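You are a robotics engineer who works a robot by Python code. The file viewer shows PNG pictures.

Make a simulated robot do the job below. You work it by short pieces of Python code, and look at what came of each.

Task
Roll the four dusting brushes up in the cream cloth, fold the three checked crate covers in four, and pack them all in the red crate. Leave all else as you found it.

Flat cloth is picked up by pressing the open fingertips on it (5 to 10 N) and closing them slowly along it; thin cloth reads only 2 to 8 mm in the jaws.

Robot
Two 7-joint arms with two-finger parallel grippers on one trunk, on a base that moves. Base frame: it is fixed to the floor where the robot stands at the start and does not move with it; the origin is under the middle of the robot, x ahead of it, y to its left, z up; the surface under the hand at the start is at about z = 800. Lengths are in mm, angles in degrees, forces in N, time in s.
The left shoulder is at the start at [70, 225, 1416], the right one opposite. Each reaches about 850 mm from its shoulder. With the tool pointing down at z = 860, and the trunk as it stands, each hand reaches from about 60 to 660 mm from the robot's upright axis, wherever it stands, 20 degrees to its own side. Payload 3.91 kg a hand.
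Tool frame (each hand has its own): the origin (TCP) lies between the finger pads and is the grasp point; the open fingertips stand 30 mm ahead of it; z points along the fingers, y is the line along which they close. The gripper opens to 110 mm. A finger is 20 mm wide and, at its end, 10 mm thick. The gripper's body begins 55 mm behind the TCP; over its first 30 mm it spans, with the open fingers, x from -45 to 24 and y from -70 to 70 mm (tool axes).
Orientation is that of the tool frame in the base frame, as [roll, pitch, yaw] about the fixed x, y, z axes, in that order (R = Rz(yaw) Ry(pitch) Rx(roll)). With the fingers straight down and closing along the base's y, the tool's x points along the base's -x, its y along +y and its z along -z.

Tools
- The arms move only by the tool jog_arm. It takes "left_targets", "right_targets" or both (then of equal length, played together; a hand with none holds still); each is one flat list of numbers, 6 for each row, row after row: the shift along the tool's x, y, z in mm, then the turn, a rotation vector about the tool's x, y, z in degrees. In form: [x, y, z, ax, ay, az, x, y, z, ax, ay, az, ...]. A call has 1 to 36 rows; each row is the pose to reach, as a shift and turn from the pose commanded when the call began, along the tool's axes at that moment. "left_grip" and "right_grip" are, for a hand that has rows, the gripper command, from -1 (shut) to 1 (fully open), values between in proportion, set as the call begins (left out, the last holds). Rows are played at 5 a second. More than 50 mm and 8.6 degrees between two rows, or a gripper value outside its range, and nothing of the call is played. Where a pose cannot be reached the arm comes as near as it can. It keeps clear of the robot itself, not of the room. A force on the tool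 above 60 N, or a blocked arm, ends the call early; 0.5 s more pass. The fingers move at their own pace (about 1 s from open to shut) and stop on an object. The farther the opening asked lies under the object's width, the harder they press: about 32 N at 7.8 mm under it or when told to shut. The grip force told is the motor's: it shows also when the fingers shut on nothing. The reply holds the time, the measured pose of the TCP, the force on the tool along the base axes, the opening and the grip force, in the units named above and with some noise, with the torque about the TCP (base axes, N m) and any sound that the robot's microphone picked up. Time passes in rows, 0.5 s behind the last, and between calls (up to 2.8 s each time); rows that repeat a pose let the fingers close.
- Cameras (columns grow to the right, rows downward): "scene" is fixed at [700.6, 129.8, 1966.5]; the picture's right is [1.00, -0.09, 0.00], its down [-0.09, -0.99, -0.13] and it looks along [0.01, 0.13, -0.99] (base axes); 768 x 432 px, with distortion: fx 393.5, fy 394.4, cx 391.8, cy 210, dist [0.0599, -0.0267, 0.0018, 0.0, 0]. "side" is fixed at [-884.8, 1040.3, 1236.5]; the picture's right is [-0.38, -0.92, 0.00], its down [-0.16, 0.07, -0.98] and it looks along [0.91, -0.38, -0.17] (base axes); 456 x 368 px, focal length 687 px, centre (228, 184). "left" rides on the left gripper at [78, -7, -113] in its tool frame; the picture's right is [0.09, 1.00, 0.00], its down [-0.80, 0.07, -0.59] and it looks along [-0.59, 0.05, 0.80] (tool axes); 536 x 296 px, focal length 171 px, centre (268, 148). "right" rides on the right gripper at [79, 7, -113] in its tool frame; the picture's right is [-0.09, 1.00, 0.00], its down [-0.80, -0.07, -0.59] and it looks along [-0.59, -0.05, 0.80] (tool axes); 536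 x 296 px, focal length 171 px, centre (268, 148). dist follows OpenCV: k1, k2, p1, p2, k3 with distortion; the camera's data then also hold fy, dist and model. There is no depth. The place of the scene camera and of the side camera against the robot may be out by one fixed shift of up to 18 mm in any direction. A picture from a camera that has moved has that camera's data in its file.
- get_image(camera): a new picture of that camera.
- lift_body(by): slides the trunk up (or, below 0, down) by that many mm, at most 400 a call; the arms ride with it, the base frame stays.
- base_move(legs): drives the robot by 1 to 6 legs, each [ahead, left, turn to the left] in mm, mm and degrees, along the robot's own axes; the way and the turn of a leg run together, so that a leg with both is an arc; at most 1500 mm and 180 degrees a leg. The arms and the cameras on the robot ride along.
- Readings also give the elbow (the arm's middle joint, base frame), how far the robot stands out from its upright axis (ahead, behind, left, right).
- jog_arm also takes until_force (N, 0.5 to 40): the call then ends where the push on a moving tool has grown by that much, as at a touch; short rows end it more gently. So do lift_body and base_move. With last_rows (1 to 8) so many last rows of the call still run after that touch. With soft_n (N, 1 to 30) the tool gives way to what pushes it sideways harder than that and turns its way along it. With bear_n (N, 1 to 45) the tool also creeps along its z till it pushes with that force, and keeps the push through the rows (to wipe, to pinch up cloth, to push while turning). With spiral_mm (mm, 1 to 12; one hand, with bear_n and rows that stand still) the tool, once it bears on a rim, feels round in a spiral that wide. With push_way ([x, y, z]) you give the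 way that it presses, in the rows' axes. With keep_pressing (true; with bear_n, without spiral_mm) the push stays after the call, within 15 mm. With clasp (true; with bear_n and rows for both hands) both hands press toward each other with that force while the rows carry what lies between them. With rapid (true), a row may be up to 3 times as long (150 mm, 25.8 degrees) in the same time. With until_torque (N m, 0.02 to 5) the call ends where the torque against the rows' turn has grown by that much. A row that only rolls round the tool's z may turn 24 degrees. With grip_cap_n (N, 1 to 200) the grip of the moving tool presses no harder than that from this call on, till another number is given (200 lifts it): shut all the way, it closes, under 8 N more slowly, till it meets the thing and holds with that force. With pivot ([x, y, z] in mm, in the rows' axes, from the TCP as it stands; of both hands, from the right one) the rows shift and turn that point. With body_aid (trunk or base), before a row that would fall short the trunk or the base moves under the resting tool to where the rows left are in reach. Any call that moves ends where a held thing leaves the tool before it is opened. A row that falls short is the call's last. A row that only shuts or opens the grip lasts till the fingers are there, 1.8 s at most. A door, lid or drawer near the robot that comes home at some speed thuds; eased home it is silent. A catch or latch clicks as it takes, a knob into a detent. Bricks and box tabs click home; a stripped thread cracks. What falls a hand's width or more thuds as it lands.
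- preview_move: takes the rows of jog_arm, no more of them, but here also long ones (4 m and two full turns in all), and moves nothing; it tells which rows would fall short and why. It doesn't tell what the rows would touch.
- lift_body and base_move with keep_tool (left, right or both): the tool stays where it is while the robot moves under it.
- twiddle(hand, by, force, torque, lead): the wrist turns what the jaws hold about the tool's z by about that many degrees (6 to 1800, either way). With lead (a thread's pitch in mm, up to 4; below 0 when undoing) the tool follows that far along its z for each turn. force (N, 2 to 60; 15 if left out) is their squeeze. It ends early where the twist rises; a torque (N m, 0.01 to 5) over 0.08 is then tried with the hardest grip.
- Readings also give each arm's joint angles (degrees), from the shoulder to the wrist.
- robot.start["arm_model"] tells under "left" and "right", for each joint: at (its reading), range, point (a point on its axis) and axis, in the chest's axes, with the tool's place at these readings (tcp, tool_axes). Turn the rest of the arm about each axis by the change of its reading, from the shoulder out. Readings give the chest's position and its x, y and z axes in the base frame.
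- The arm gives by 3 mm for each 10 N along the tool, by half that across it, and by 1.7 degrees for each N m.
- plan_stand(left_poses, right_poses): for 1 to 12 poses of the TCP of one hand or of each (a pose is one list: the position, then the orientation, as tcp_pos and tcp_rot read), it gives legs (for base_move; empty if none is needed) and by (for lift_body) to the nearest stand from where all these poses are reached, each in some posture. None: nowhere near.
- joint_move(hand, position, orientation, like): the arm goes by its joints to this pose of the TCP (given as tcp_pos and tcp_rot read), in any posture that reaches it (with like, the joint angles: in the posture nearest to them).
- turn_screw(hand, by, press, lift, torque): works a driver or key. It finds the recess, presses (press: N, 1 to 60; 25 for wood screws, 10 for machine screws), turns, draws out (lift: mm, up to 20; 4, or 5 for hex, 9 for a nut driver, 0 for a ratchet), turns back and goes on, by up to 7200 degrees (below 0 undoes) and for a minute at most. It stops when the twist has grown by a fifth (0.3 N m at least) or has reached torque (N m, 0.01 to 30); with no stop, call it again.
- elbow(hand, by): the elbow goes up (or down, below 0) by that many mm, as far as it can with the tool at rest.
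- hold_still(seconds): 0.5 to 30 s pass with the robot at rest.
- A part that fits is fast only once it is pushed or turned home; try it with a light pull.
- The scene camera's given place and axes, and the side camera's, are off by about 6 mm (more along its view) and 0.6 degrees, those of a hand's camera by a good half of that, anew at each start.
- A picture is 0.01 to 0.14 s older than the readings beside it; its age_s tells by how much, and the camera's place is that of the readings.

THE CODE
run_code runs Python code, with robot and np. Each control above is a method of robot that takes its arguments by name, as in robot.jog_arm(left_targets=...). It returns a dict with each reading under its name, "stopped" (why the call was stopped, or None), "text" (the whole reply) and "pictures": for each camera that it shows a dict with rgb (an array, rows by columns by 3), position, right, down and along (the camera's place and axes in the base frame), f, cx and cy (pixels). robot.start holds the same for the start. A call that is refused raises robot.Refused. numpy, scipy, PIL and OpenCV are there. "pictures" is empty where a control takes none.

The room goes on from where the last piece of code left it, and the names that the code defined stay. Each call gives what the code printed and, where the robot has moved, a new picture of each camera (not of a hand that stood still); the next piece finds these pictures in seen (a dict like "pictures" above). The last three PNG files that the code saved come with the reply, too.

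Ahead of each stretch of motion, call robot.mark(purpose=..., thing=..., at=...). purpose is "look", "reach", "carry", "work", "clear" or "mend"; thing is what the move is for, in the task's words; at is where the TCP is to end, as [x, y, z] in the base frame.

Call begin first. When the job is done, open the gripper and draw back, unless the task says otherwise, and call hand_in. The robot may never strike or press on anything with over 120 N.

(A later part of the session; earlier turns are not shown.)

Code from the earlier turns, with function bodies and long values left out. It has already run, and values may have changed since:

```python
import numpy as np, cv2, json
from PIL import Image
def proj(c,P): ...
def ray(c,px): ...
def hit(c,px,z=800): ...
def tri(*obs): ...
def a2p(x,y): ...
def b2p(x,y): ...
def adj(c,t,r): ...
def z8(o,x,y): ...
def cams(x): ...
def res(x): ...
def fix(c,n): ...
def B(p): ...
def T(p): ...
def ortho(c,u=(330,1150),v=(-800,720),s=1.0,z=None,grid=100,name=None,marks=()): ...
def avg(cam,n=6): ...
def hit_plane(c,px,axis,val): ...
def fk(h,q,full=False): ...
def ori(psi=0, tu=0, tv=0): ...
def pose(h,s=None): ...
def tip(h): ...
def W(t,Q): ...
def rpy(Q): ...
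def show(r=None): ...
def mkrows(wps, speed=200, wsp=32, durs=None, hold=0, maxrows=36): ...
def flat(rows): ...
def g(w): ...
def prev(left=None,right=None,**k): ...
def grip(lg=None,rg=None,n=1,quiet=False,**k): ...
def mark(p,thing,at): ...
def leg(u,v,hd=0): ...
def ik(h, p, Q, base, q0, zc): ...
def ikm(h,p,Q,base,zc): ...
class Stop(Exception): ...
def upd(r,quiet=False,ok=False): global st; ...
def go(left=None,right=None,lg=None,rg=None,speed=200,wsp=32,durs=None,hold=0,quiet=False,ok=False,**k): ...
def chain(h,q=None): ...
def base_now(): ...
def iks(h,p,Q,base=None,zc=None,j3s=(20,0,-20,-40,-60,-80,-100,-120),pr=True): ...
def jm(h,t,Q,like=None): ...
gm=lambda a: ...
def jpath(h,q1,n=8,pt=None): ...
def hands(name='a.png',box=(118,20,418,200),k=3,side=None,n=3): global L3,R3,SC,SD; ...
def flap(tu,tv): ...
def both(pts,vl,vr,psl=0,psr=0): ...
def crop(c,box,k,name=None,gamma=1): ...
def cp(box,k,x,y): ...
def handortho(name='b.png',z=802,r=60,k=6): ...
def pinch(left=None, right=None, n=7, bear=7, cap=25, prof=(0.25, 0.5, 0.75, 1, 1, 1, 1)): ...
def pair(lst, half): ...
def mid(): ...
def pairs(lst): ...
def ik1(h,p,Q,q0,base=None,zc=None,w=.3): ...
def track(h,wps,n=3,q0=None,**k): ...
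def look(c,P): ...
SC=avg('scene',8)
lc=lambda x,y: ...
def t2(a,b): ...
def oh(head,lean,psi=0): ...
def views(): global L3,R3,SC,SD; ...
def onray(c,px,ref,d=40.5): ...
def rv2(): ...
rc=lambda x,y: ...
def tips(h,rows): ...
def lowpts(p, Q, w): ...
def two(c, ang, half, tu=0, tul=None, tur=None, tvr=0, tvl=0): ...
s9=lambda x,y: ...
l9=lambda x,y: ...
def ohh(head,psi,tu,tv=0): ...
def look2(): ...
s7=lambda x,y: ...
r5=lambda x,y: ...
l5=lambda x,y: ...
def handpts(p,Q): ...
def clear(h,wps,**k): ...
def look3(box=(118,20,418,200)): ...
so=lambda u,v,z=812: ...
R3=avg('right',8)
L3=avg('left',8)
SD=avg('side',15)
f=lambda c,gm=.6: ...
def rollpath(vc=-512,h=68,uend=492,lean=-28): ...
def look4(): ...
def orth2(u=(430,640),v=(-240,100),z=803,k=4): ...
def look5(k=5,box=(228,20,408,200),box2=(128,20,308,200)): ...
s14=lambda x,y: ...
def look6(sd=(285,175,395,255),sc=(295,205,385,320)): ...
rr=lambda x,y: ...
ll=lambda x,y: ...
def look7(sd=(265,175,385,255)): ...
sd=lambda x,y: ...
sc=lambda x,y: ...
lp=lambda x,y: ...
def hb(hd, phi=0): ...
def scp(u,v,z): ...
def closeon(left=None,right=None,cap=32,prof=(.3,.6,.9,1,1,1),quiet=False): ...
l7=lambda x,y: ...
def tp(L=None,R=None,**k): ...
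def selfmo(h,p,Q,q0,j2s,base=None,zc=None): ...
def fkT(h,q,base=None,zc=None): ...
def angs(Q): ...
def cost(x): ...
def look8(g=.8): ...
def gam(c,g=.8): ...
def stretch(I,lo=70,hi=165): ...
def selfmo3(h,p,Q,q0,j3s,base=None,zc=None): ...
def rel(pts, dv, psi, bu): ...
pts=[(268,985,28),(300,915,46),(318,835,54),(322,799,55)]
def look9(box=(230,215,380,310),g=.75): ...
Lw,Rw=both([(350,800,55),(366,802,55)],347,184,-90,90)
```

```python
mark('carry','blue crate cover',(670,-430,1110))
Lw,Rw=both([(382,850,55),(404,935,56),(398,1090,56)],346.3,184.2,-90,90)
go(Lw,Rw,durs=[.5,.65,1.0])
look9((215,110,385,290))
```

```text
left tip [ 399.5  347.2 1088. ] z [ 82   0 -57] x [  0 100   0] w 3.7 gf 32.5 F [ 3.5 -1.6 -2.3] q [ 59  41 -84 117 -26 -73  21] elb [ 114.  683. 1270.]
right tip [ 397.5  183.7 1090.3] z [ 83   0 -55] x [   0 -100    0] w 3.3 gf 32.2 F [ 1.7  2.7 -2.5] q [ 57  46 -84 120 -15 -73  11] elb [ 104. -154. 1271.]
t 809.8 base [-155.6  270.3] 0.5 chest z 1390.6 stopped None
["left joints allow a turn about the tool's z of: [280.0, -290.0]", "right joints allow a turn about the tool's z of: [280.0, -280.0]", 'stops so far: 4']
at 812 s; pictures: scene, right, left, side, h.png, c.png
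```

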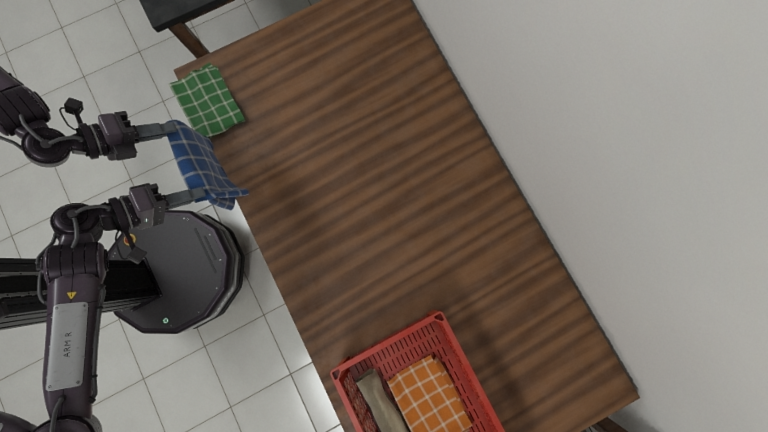

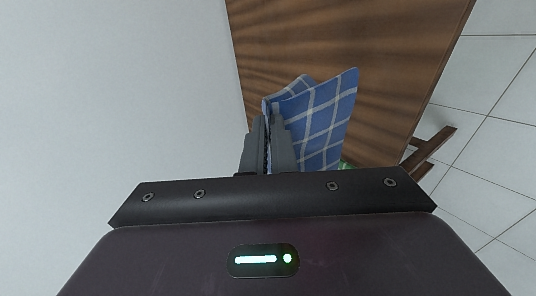

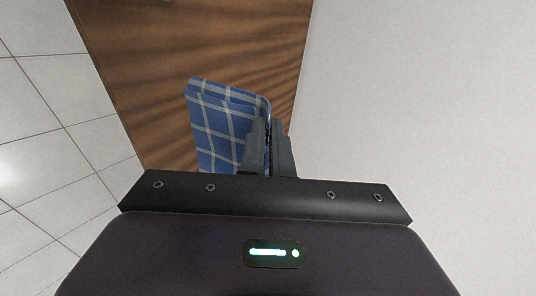

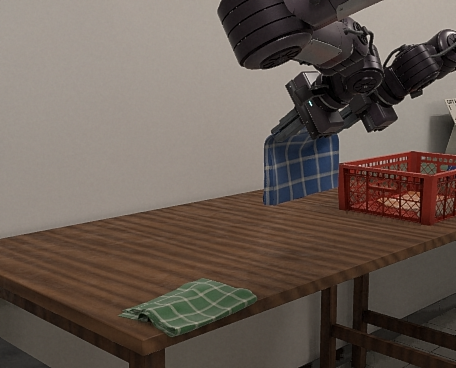

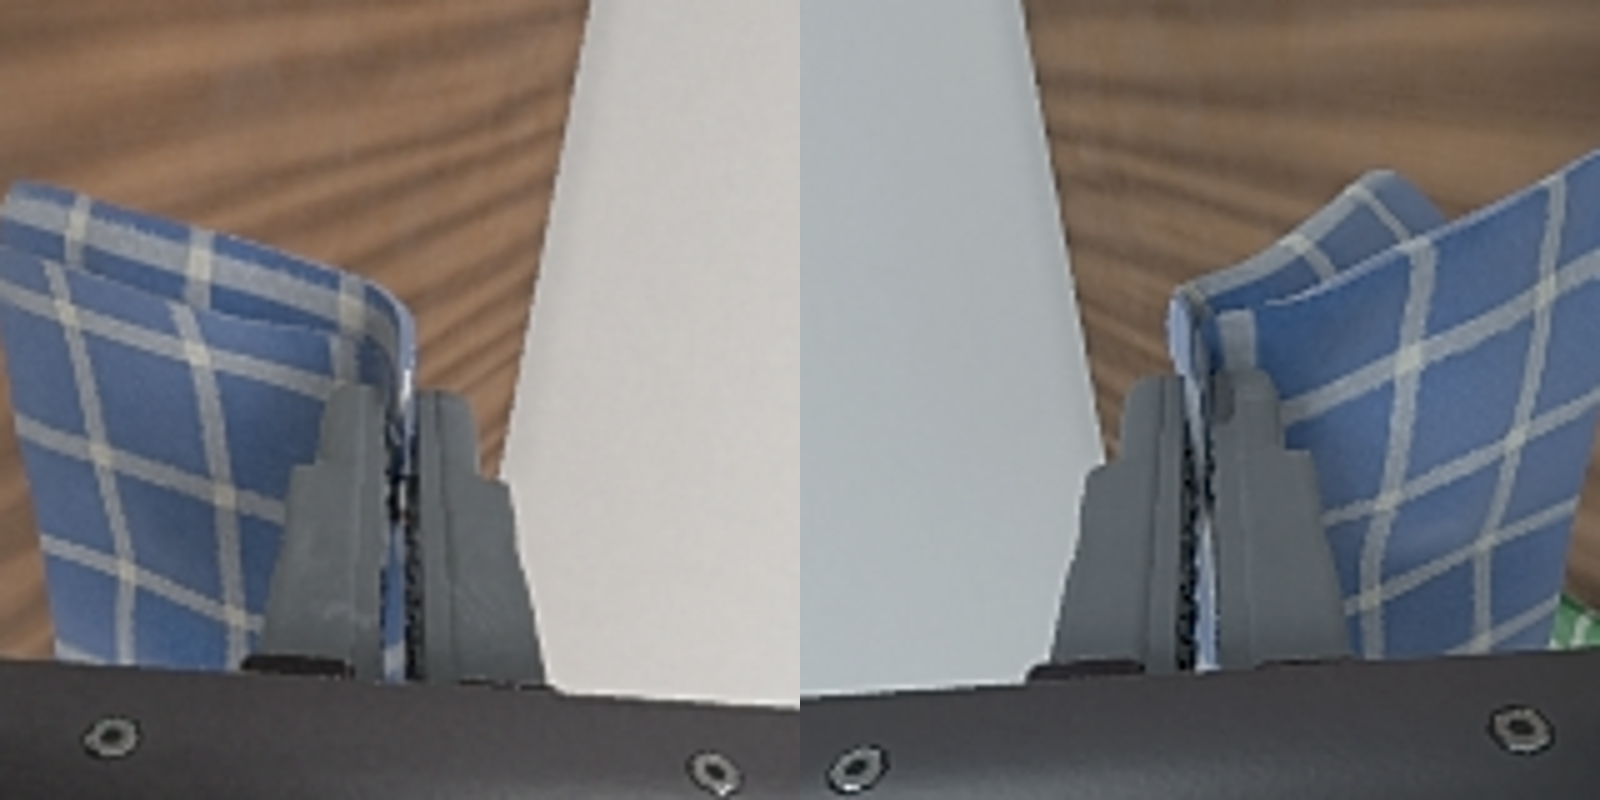

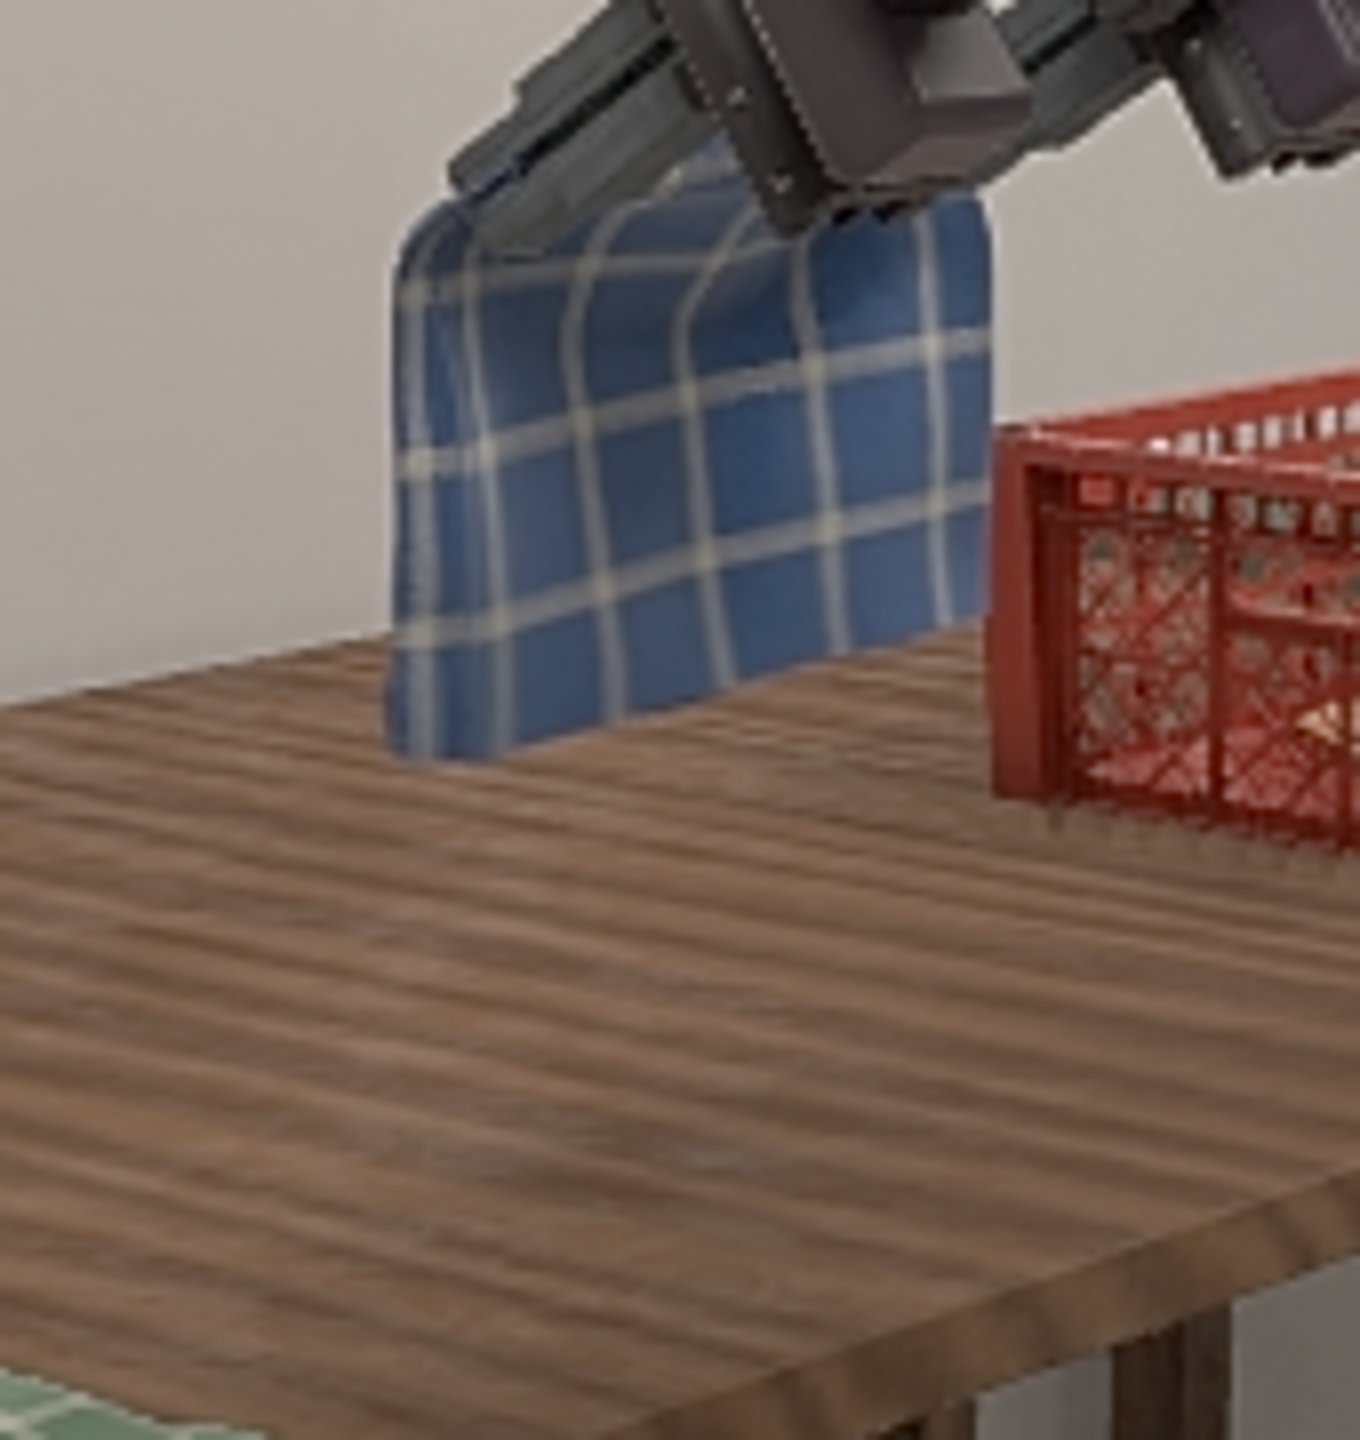

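```python
upd(robot.base_move(legs=[leg(140,-503,0)]))
look3()
I=Image.new('RGB',(1600,900));I.paste(crop(L3,(148,20,348,245),4,None,.7),(0,0));I.paste(crop(R3,(188,20,388,245),4,None,.7),(800,0));I.save('b.png')
```

```text
left tip [ 695.  -431.3 1089. ] z [ 82   0 -57] x [  0 100   0] w 3.7 gf 31.7 F [ 2.1 -0.9 -2.2] q [ 59  41 -83 117 -27 -73  21] elb [ 411.  -94. 1269.]
right tip [ 692.5 -594.3 1089.5] z [ 83   0 -55] x [  -1 -100    0] w 3.3 gf 32.0 F [ 2.5  3.4 -1.2] q [ 57  46 -85 120 -15 -73  11] elb [ 397. -930. 1271.]
t 816.6 base [ 139.6 -501.3] 0.3 chest z 1390.5 stopped None
['stops so far: 4']
at 817 s; pictures: scene, right, left, side, o.png, b.png
```

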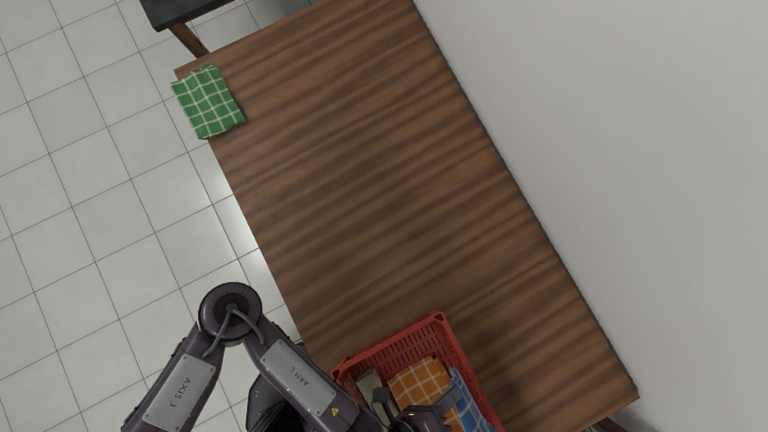

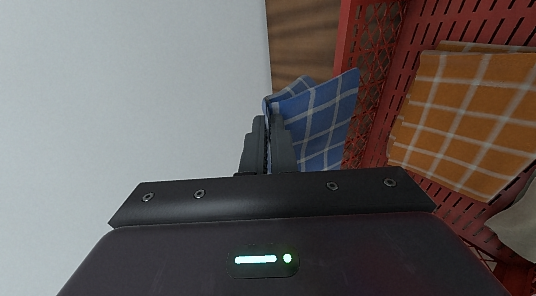

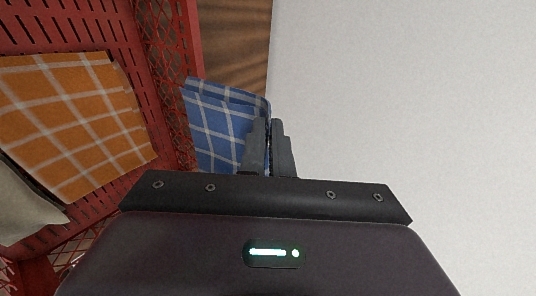

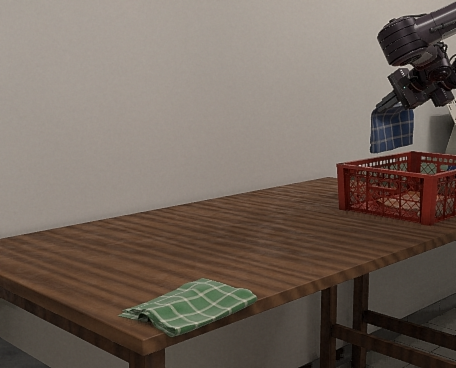

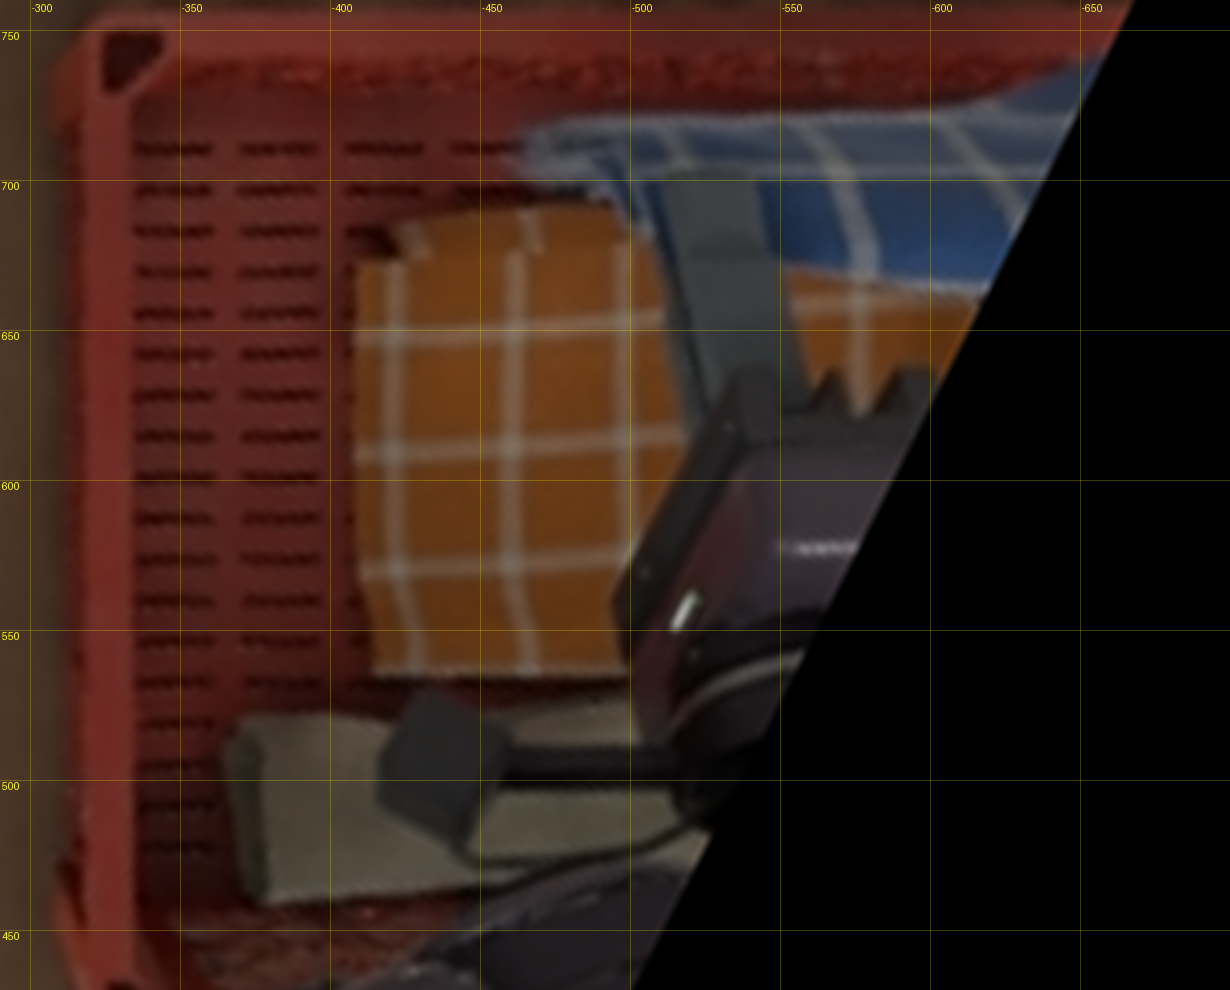

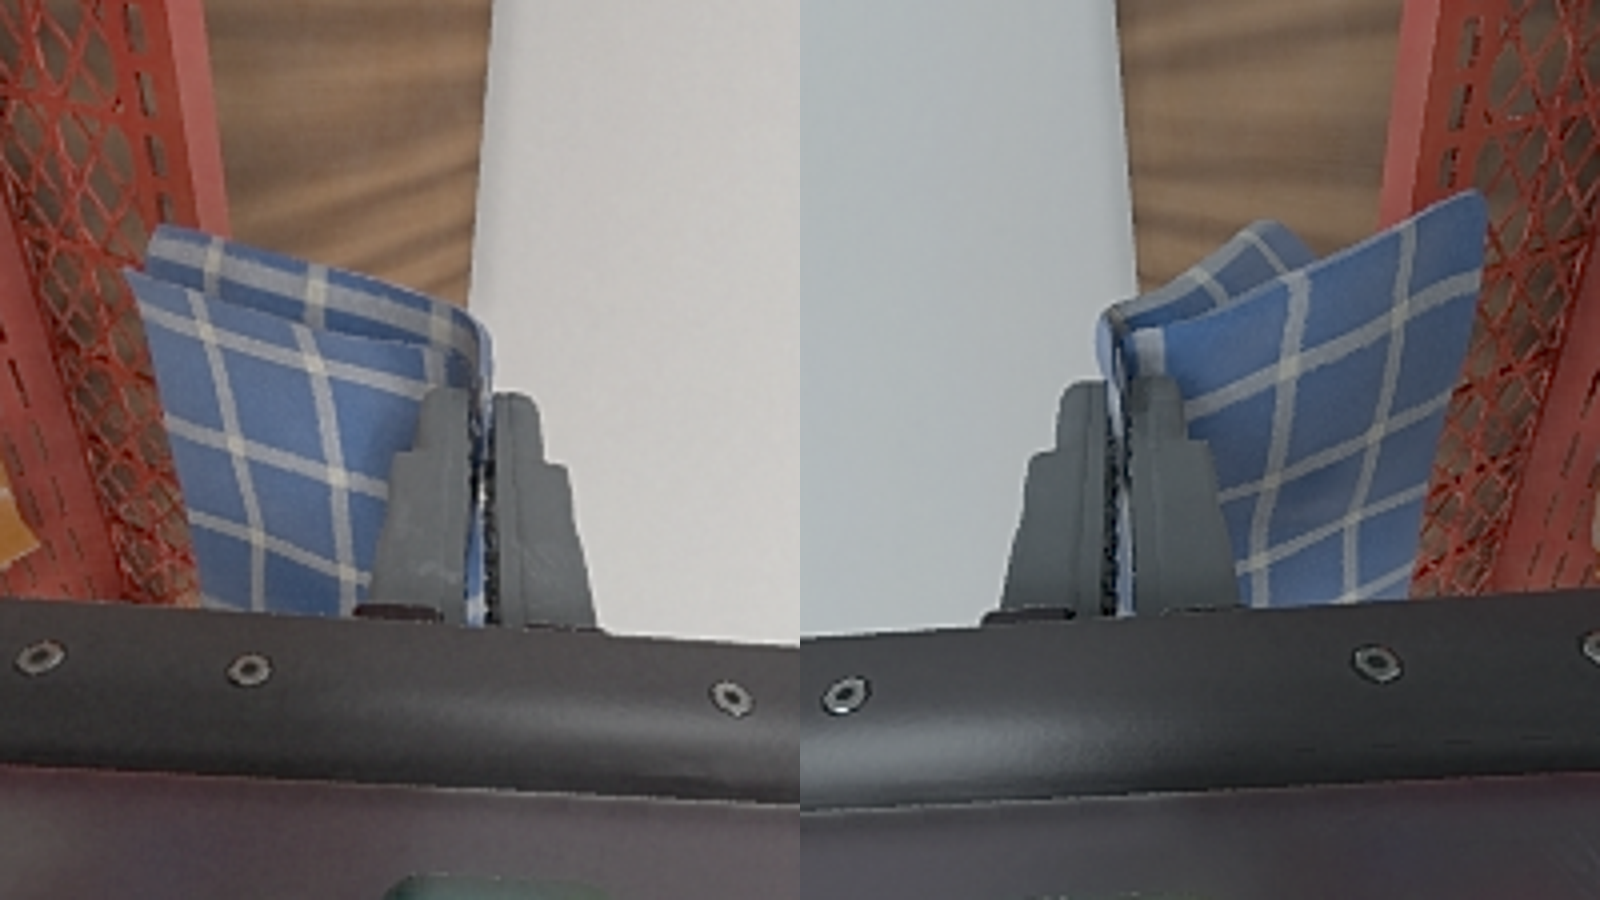

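```python
def onlen(c,px,t,L):
    o=T(np.array(c['position']));d=T(hit(c,px,800))-o;d/=np.linalg.norm(d)
    bb=d@(o-t);disc=bb*bb-((o-t)@(o-t)-L*L)
    return o+d*(-bb+np.sqrt(max(disc,0)))
tr=tip('right');tl=tip('left')
for n,px in (('near',(358,68.7)),('far',(305,75.5))):
    print('R',n,[onlen(R3,px,tr,L).round() for L in (115,125,135)])
for px in ((186,77),(179,87.5)):
    print('L',[onlen(L3,px,tl,L).round() for L in (120,135)])
crop(SD,(355,85,435,165),12,'c.png',.7)
for px in ((371,151.5),(412,143)):print([hit_plane(SD,px,1,v).round() for v in (-415,-610)])
```

```text
R near [array([ 682., -623.,  979.]), array([ 689., -620.,  967.]), array([ 695., -618.,  957.])]
R far [array([ 749., -609.,  990.]), array([ 756., -606.,  983.]), array([ 764., -604.,  975.])]
L [array([ 695., -413.,  970.]), array([ 704., -418.,  955.])]
L [array([ 684., -423.,  970.]), array([ 693., -429.,  954.])]
[array([ 702., -415.,  963.]), array([ 832., -610.,  934.])]
[array([ 568., -415.,  999.]), array([ 683., -610.,  974.])]
at 817 s; pictures: c.png
```

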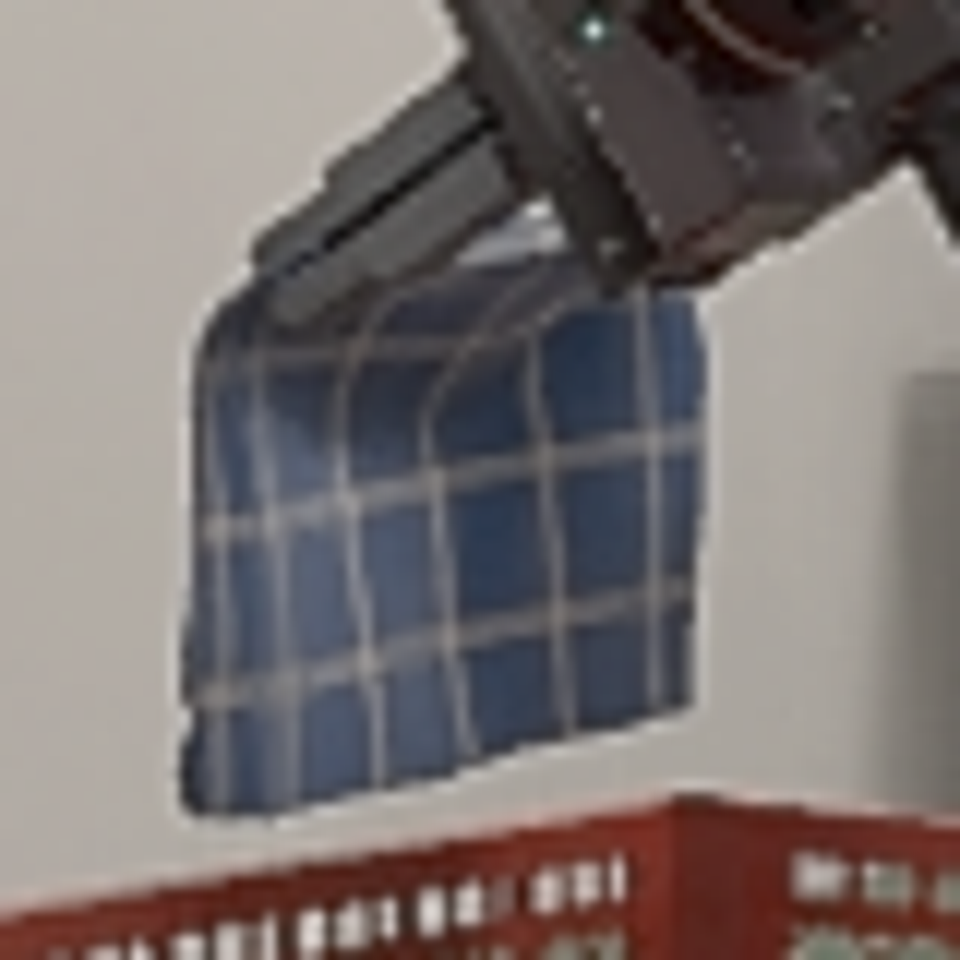

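```python
pts=[(664,1050,56),(672,1012,56),(716,964,56),(700,932,54),(655,893,44),(615,860,34),(591,839,25),(570,836,16)]
Lw,Rw=both(pts,-431,-594,-90,90)
du=[.5,.35,.55,.4,.45,.4,.4,.5]
cl=clear('left',Lw,durs=du),clear('right',Rw,durs=du);print(cl);print(tp(Lw,Rw,durs=du))
assert min(min(cl[0]),min(cl[1]))>=6
mark('carry','blue crate cover',Lw[-1][0])
go(Lw,Rw,durs=du)
def look10():
    look3()
    I=Image.new('RGB',(1680,840));I.paste(crop(L3,(218,0,458,240),3.5,None,.7),(0,0));I.paste(crop(R3,(78,0,318,240),3.5,None,.7),(840,0));I.save('b.png')
look10()
```

```text
([162, 148, 133, 118, 107, 99, 83, 69, 56, 46, 39, 31, 24, 19, 16, 16, 17, 18], [161, 147, 133, 117, 106, 98, 83, 69, 56, 46, 38, 31, 24, 19, 16, 16, 17, 18])
(18, 'every row is in reach')
left tip [ 569.6 -430.6  835.5] z [ 28   0 -96] x [  1 100   0] w 3.7 gf 32.4 F [ 2.5 -2.5 -1.9] q [ 48  29 -89  90 -52 -48  43] elb [ 408. -150. 1209.]
right tip [ 569.  -594.1  835.4] z [ 27   0 -96] x [   0 -100    0] w 3.3 gf 32.3 F [ 3.8  0.8 -1. ] q [ 42  33 -82  92 -52 -50  37] elb [ 389. -873. 1198.]
t 821.0 base [ 139.6 -501.5] 0.3 chest z 1390.4 stopped None
["left joints allow a turn about the tool's z of: [260.0, -280.0]", "right joints allow a turn about the tool's z of: [280.0, -250.0]", 'stops so far: 4']
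at 821 s; pictures: scene, right, left, side, o.png, b.png
```

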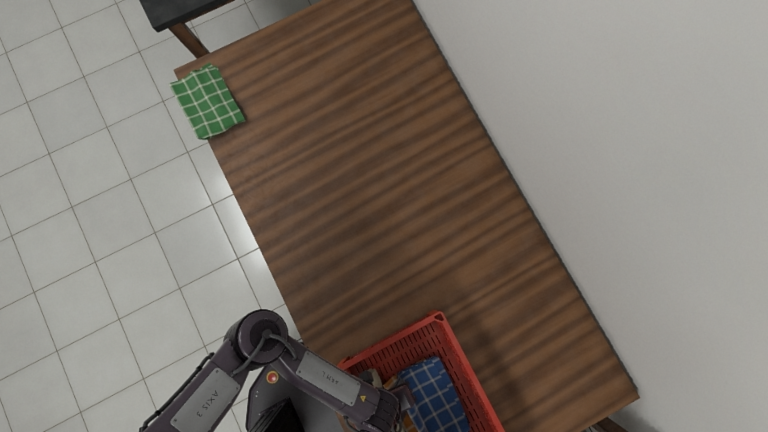

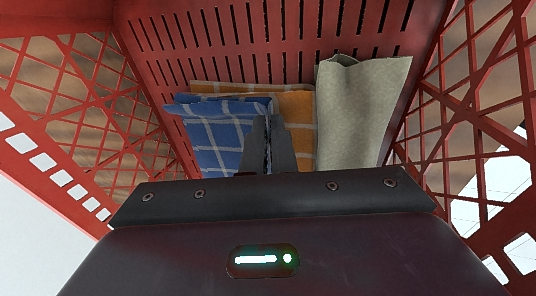

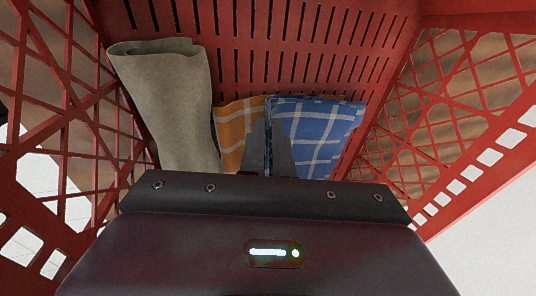

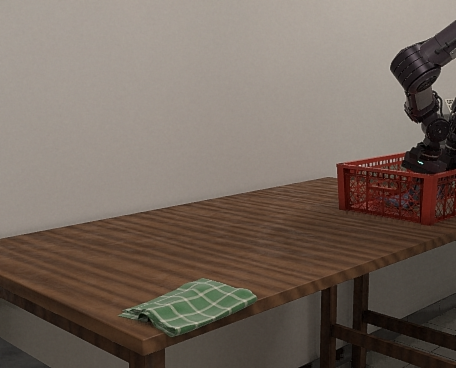

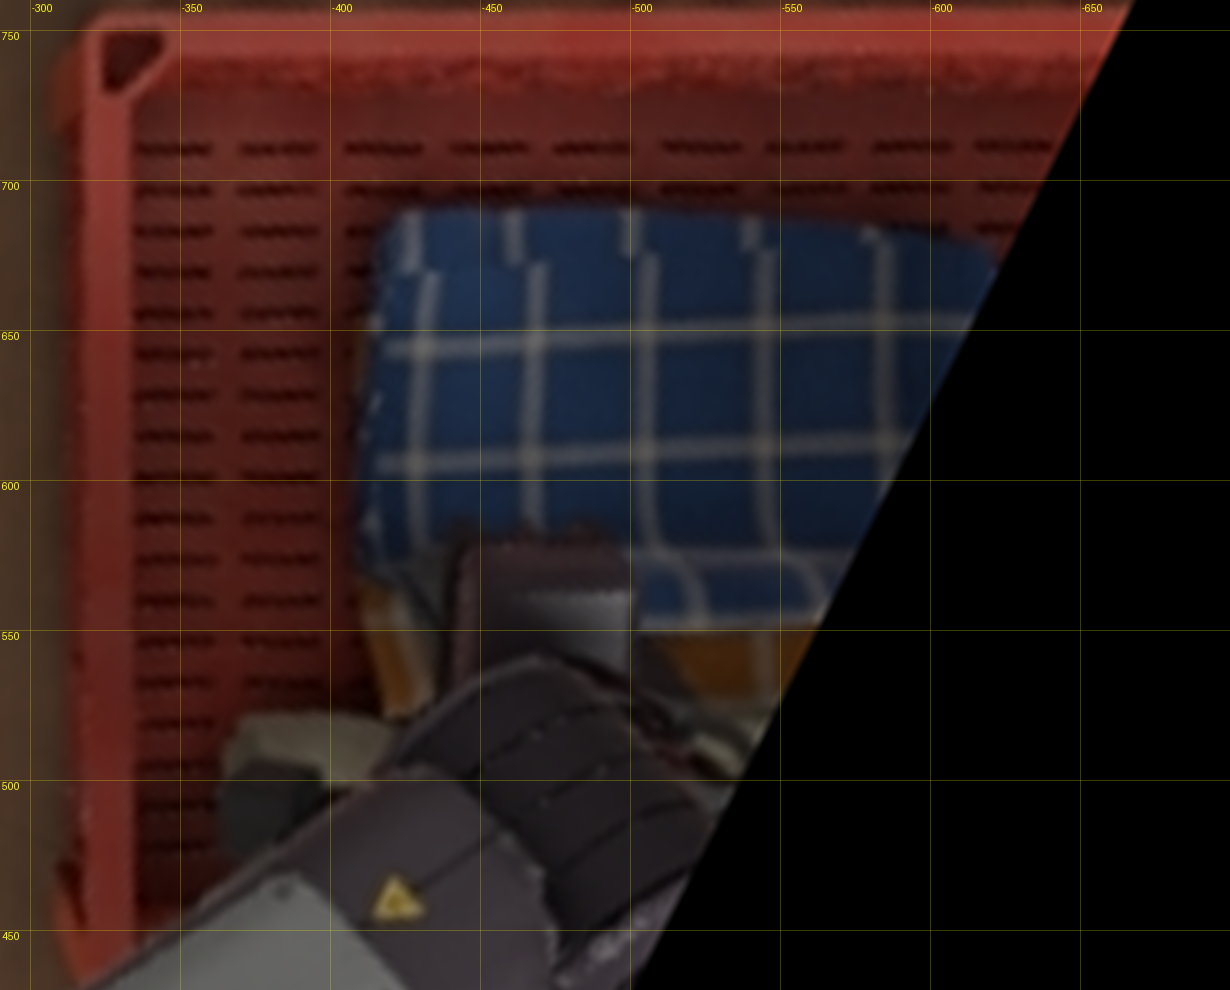

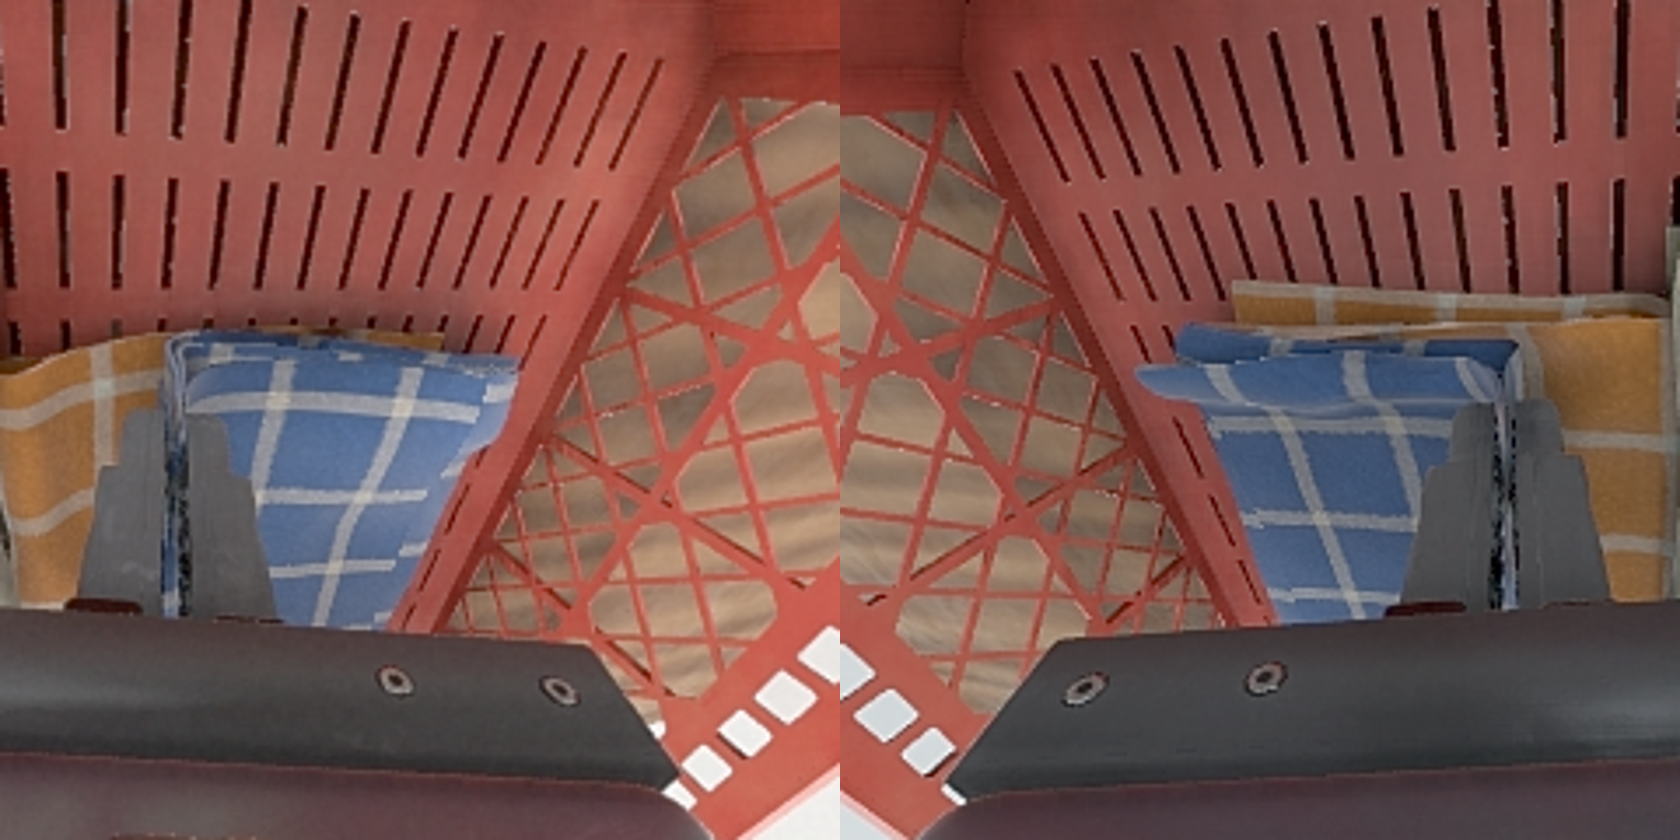

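```python
pts=[(568,837,16),(563,846,16),(559,872,16),(550,940,18),(550,1000,24)]
Lw,Rw=both(pts,-430.6,-594.1,-90,90)
du=[.55,.3,.3,.45,.5]
cl=clear('left',Lw,durs=du),clear('right',Rw,durs=du);print(cl)
mark('clear','blue crate cover',Lw[-1][0])
go(Lw,Rw,lg=48,rg=48,durs=du)
look3()
print(T(hit(SC,(204,54),0)).round(),T(hit(SC,(155,32),760)).round(),T(hit(SC,(140,0),760)).round())
crop(SC,(60,0,300,160),6,'c.png',.7)
```

```text
([17, 16, 15, 12, 13, 15, 29, 57, 82, 104, 117], [16, 16, 15, 12, 13, 15, 29, 57, 82, 104, 117])
left tip [ 550.3 -431.4 1000.8] z [ 41   0 -91] x [  0 100   0] w 47.7 gf 0.0 F [ 1.8 -0.6 -1. ] q [ 71  30 -94 118 -84 -45  87] elb [ 461. -145. 1301.]
right tip [ 550.5 -594.4 1000. ] z [ 41   0 -91] x [   0 -100    0] w 47.7 gf 0.0 F [ 1.7  1.4 -0.8] q [ 68  35 -91 120 -84 -47  83] elb [ 448. -884. 1293.]
t 823.9 base [ 139.6 -501.5] 0.3 chest z 1390.3 stopped None
["left joints allow a turn about the tool's z of: [280.0, -80.0]", "right joints allow a turn about the tool's z of: [90.0, -280.0]", 'stops so far: 4']
[ 318. 1267.    0.] [359. 851. 760.] [360. 972. 760.]
at 824 s; pictures: scene, right, left, side, b.png, o.png, c.png
```

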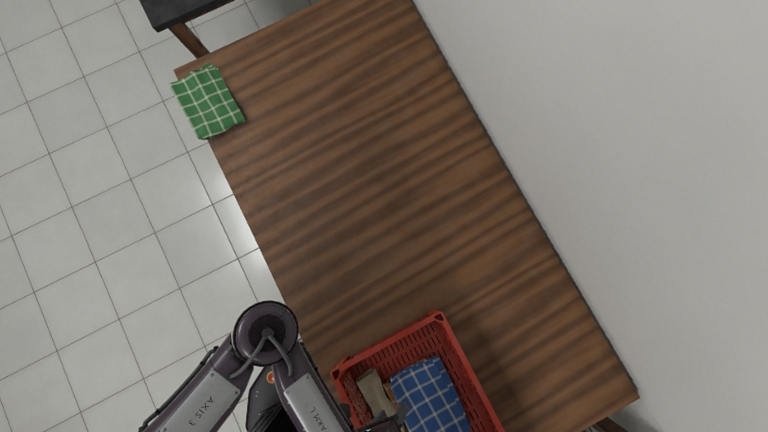

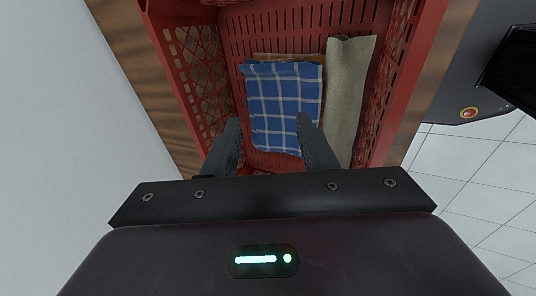

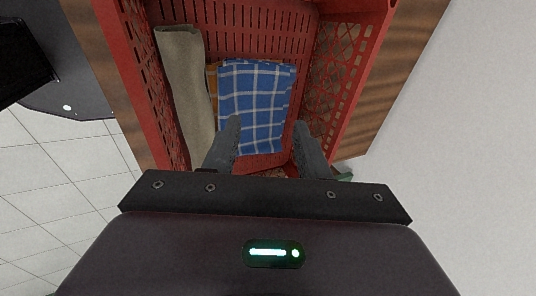

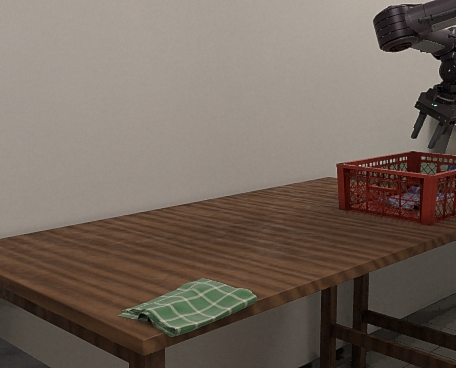

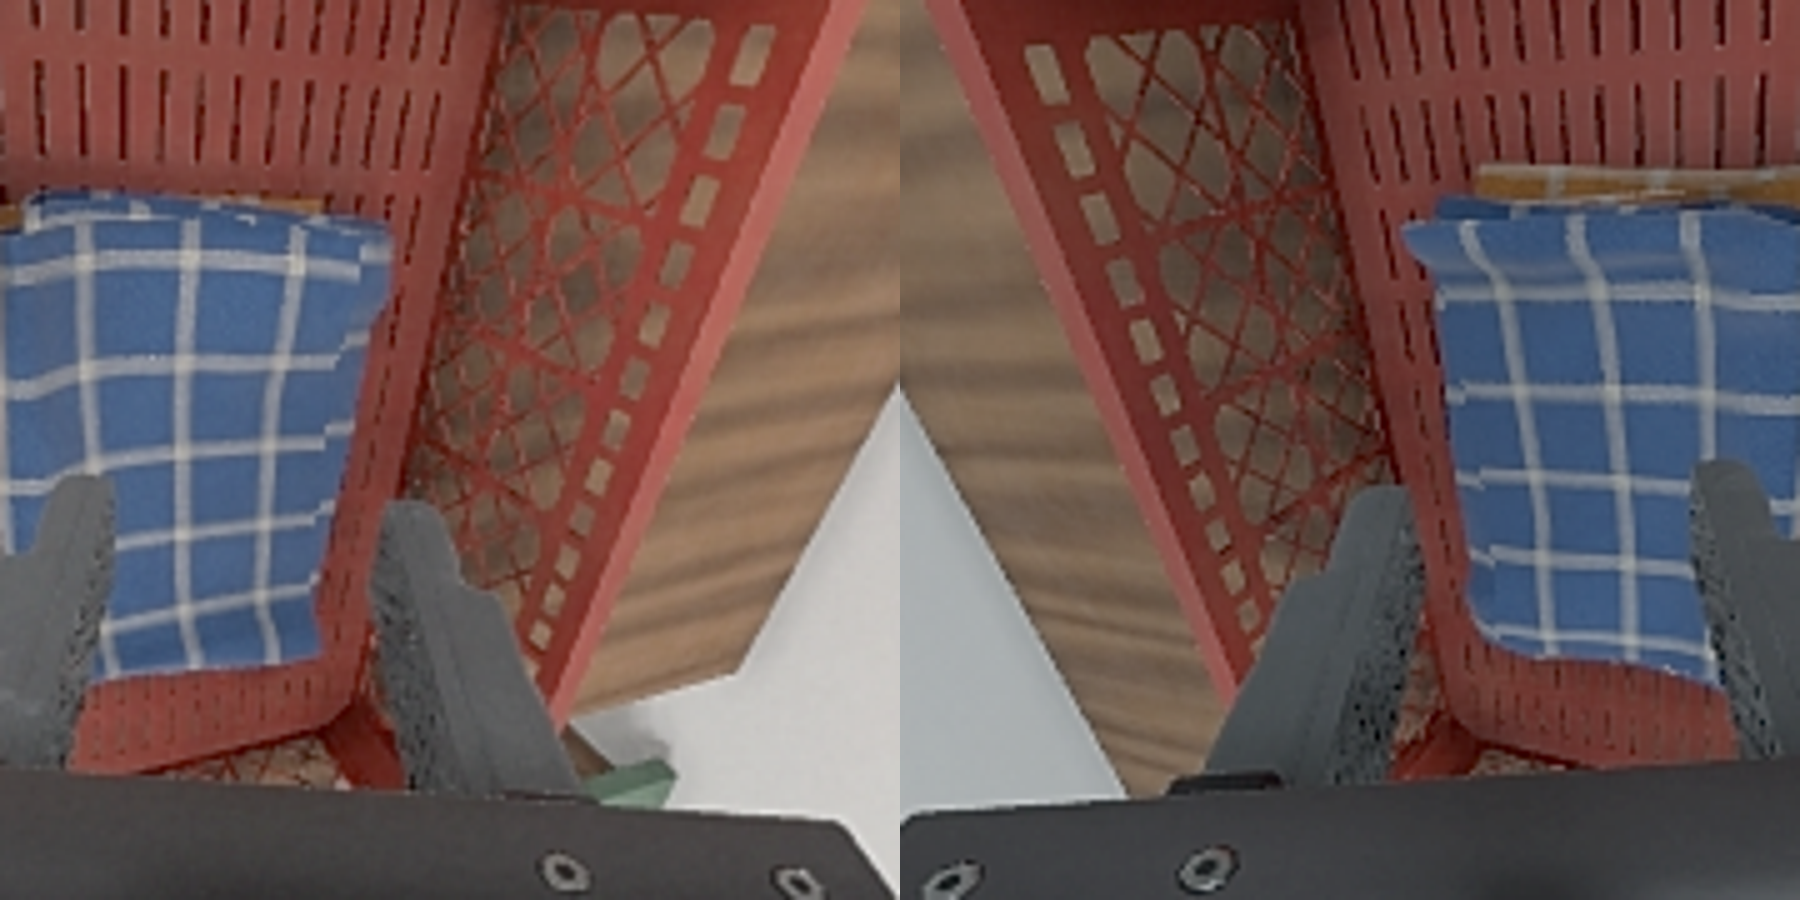

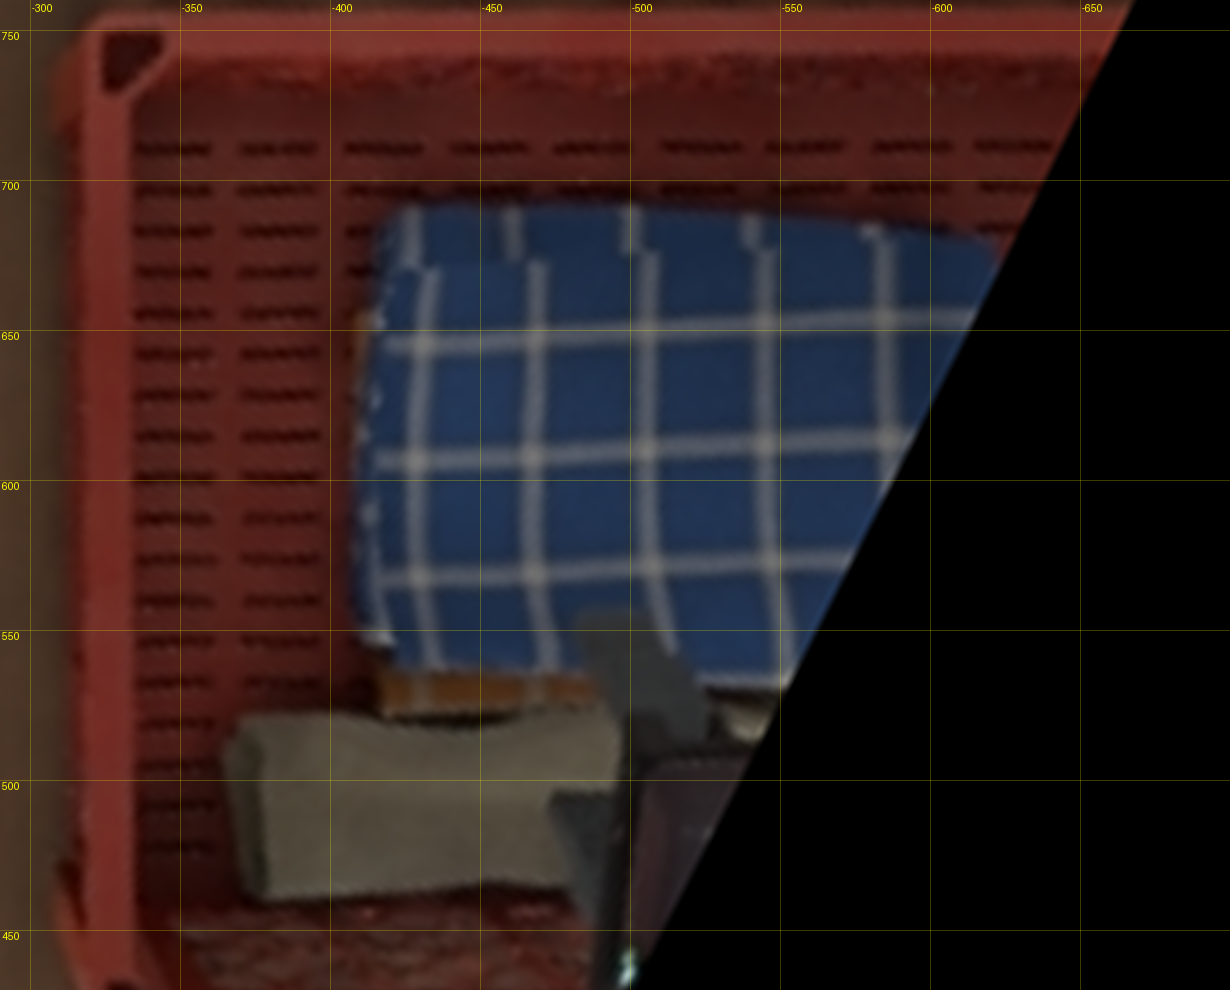

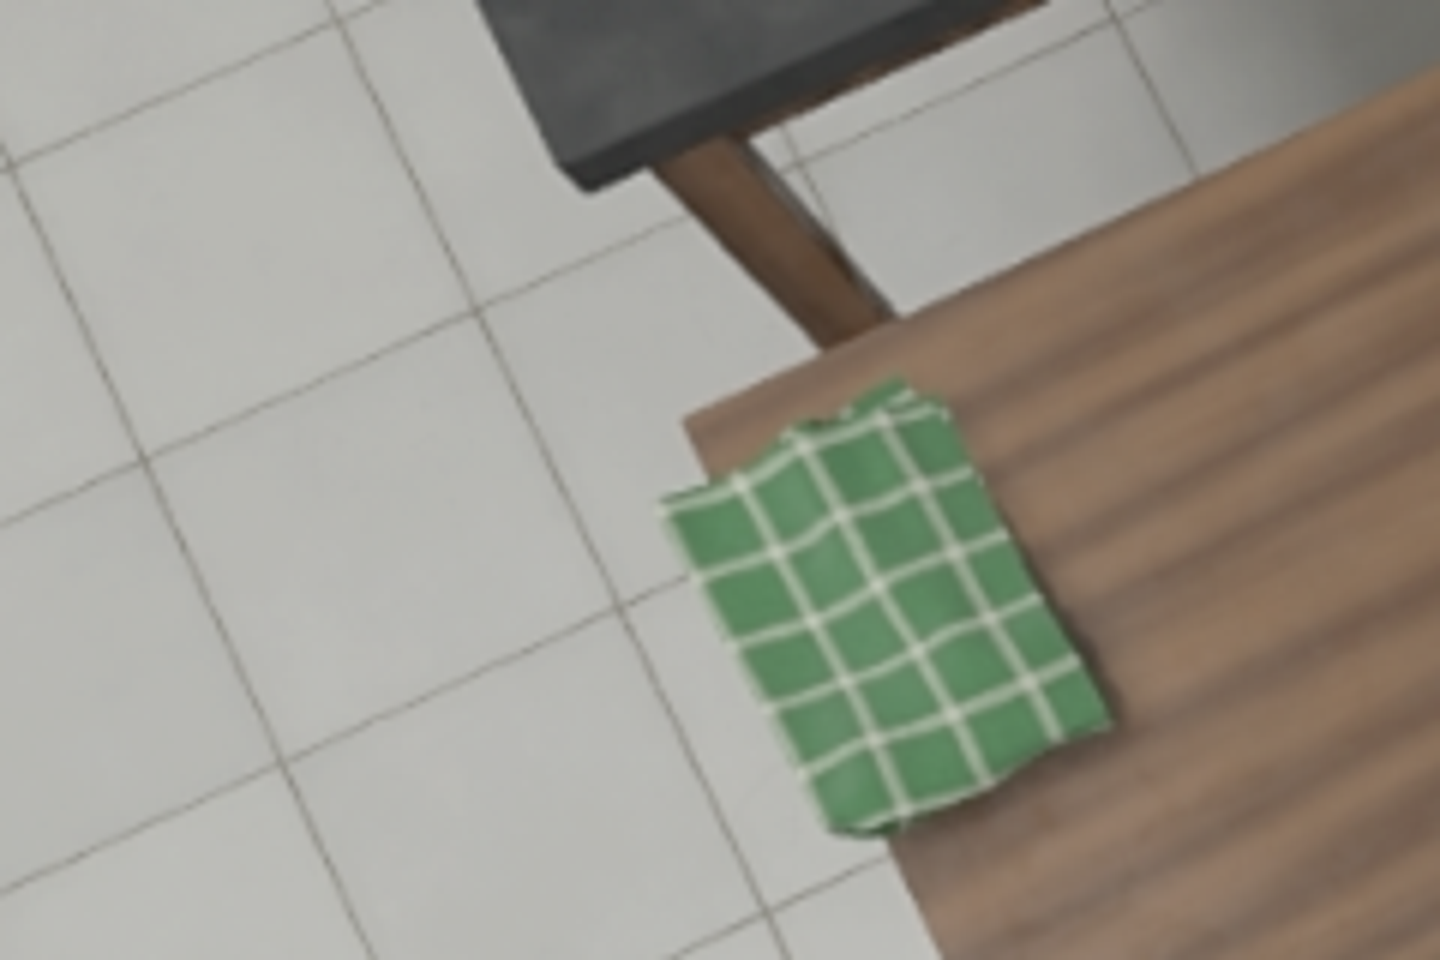

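```python
show()
look9((110,250,280,345))
```

```text
left tip [ 550.3 -431.4 1000.8] z [ 41   0 -91] x [  0 100   0] w 47.7 gf 0.0 F [ 1.8 -0.6 -1. ] q [ 71  30 -94 118 -84 -45  87] elb [ 461. -145. 1301.]
right tip [ 550.5 -594.4 1000. ] z [ 41   0 -91] x [   0 -100    0] w 47.7 gf 0.0 F [ 1.7  1.4 -0.8] q [ 68  35 -91 120 -84 -47  83] elb [ 448. -884. 1293.]
t 823.9 base [ 139.6 -501.5] 0.3 chest z 1390.3 stopped None
["left joints allow a turn about the tool's z of: [280.0, -80.0]", "right joints allow a turn about the tool's z of: [90.0, -280.0]", 'stops so far: 4']
at 824 s; pictures: h.png, c.png
```

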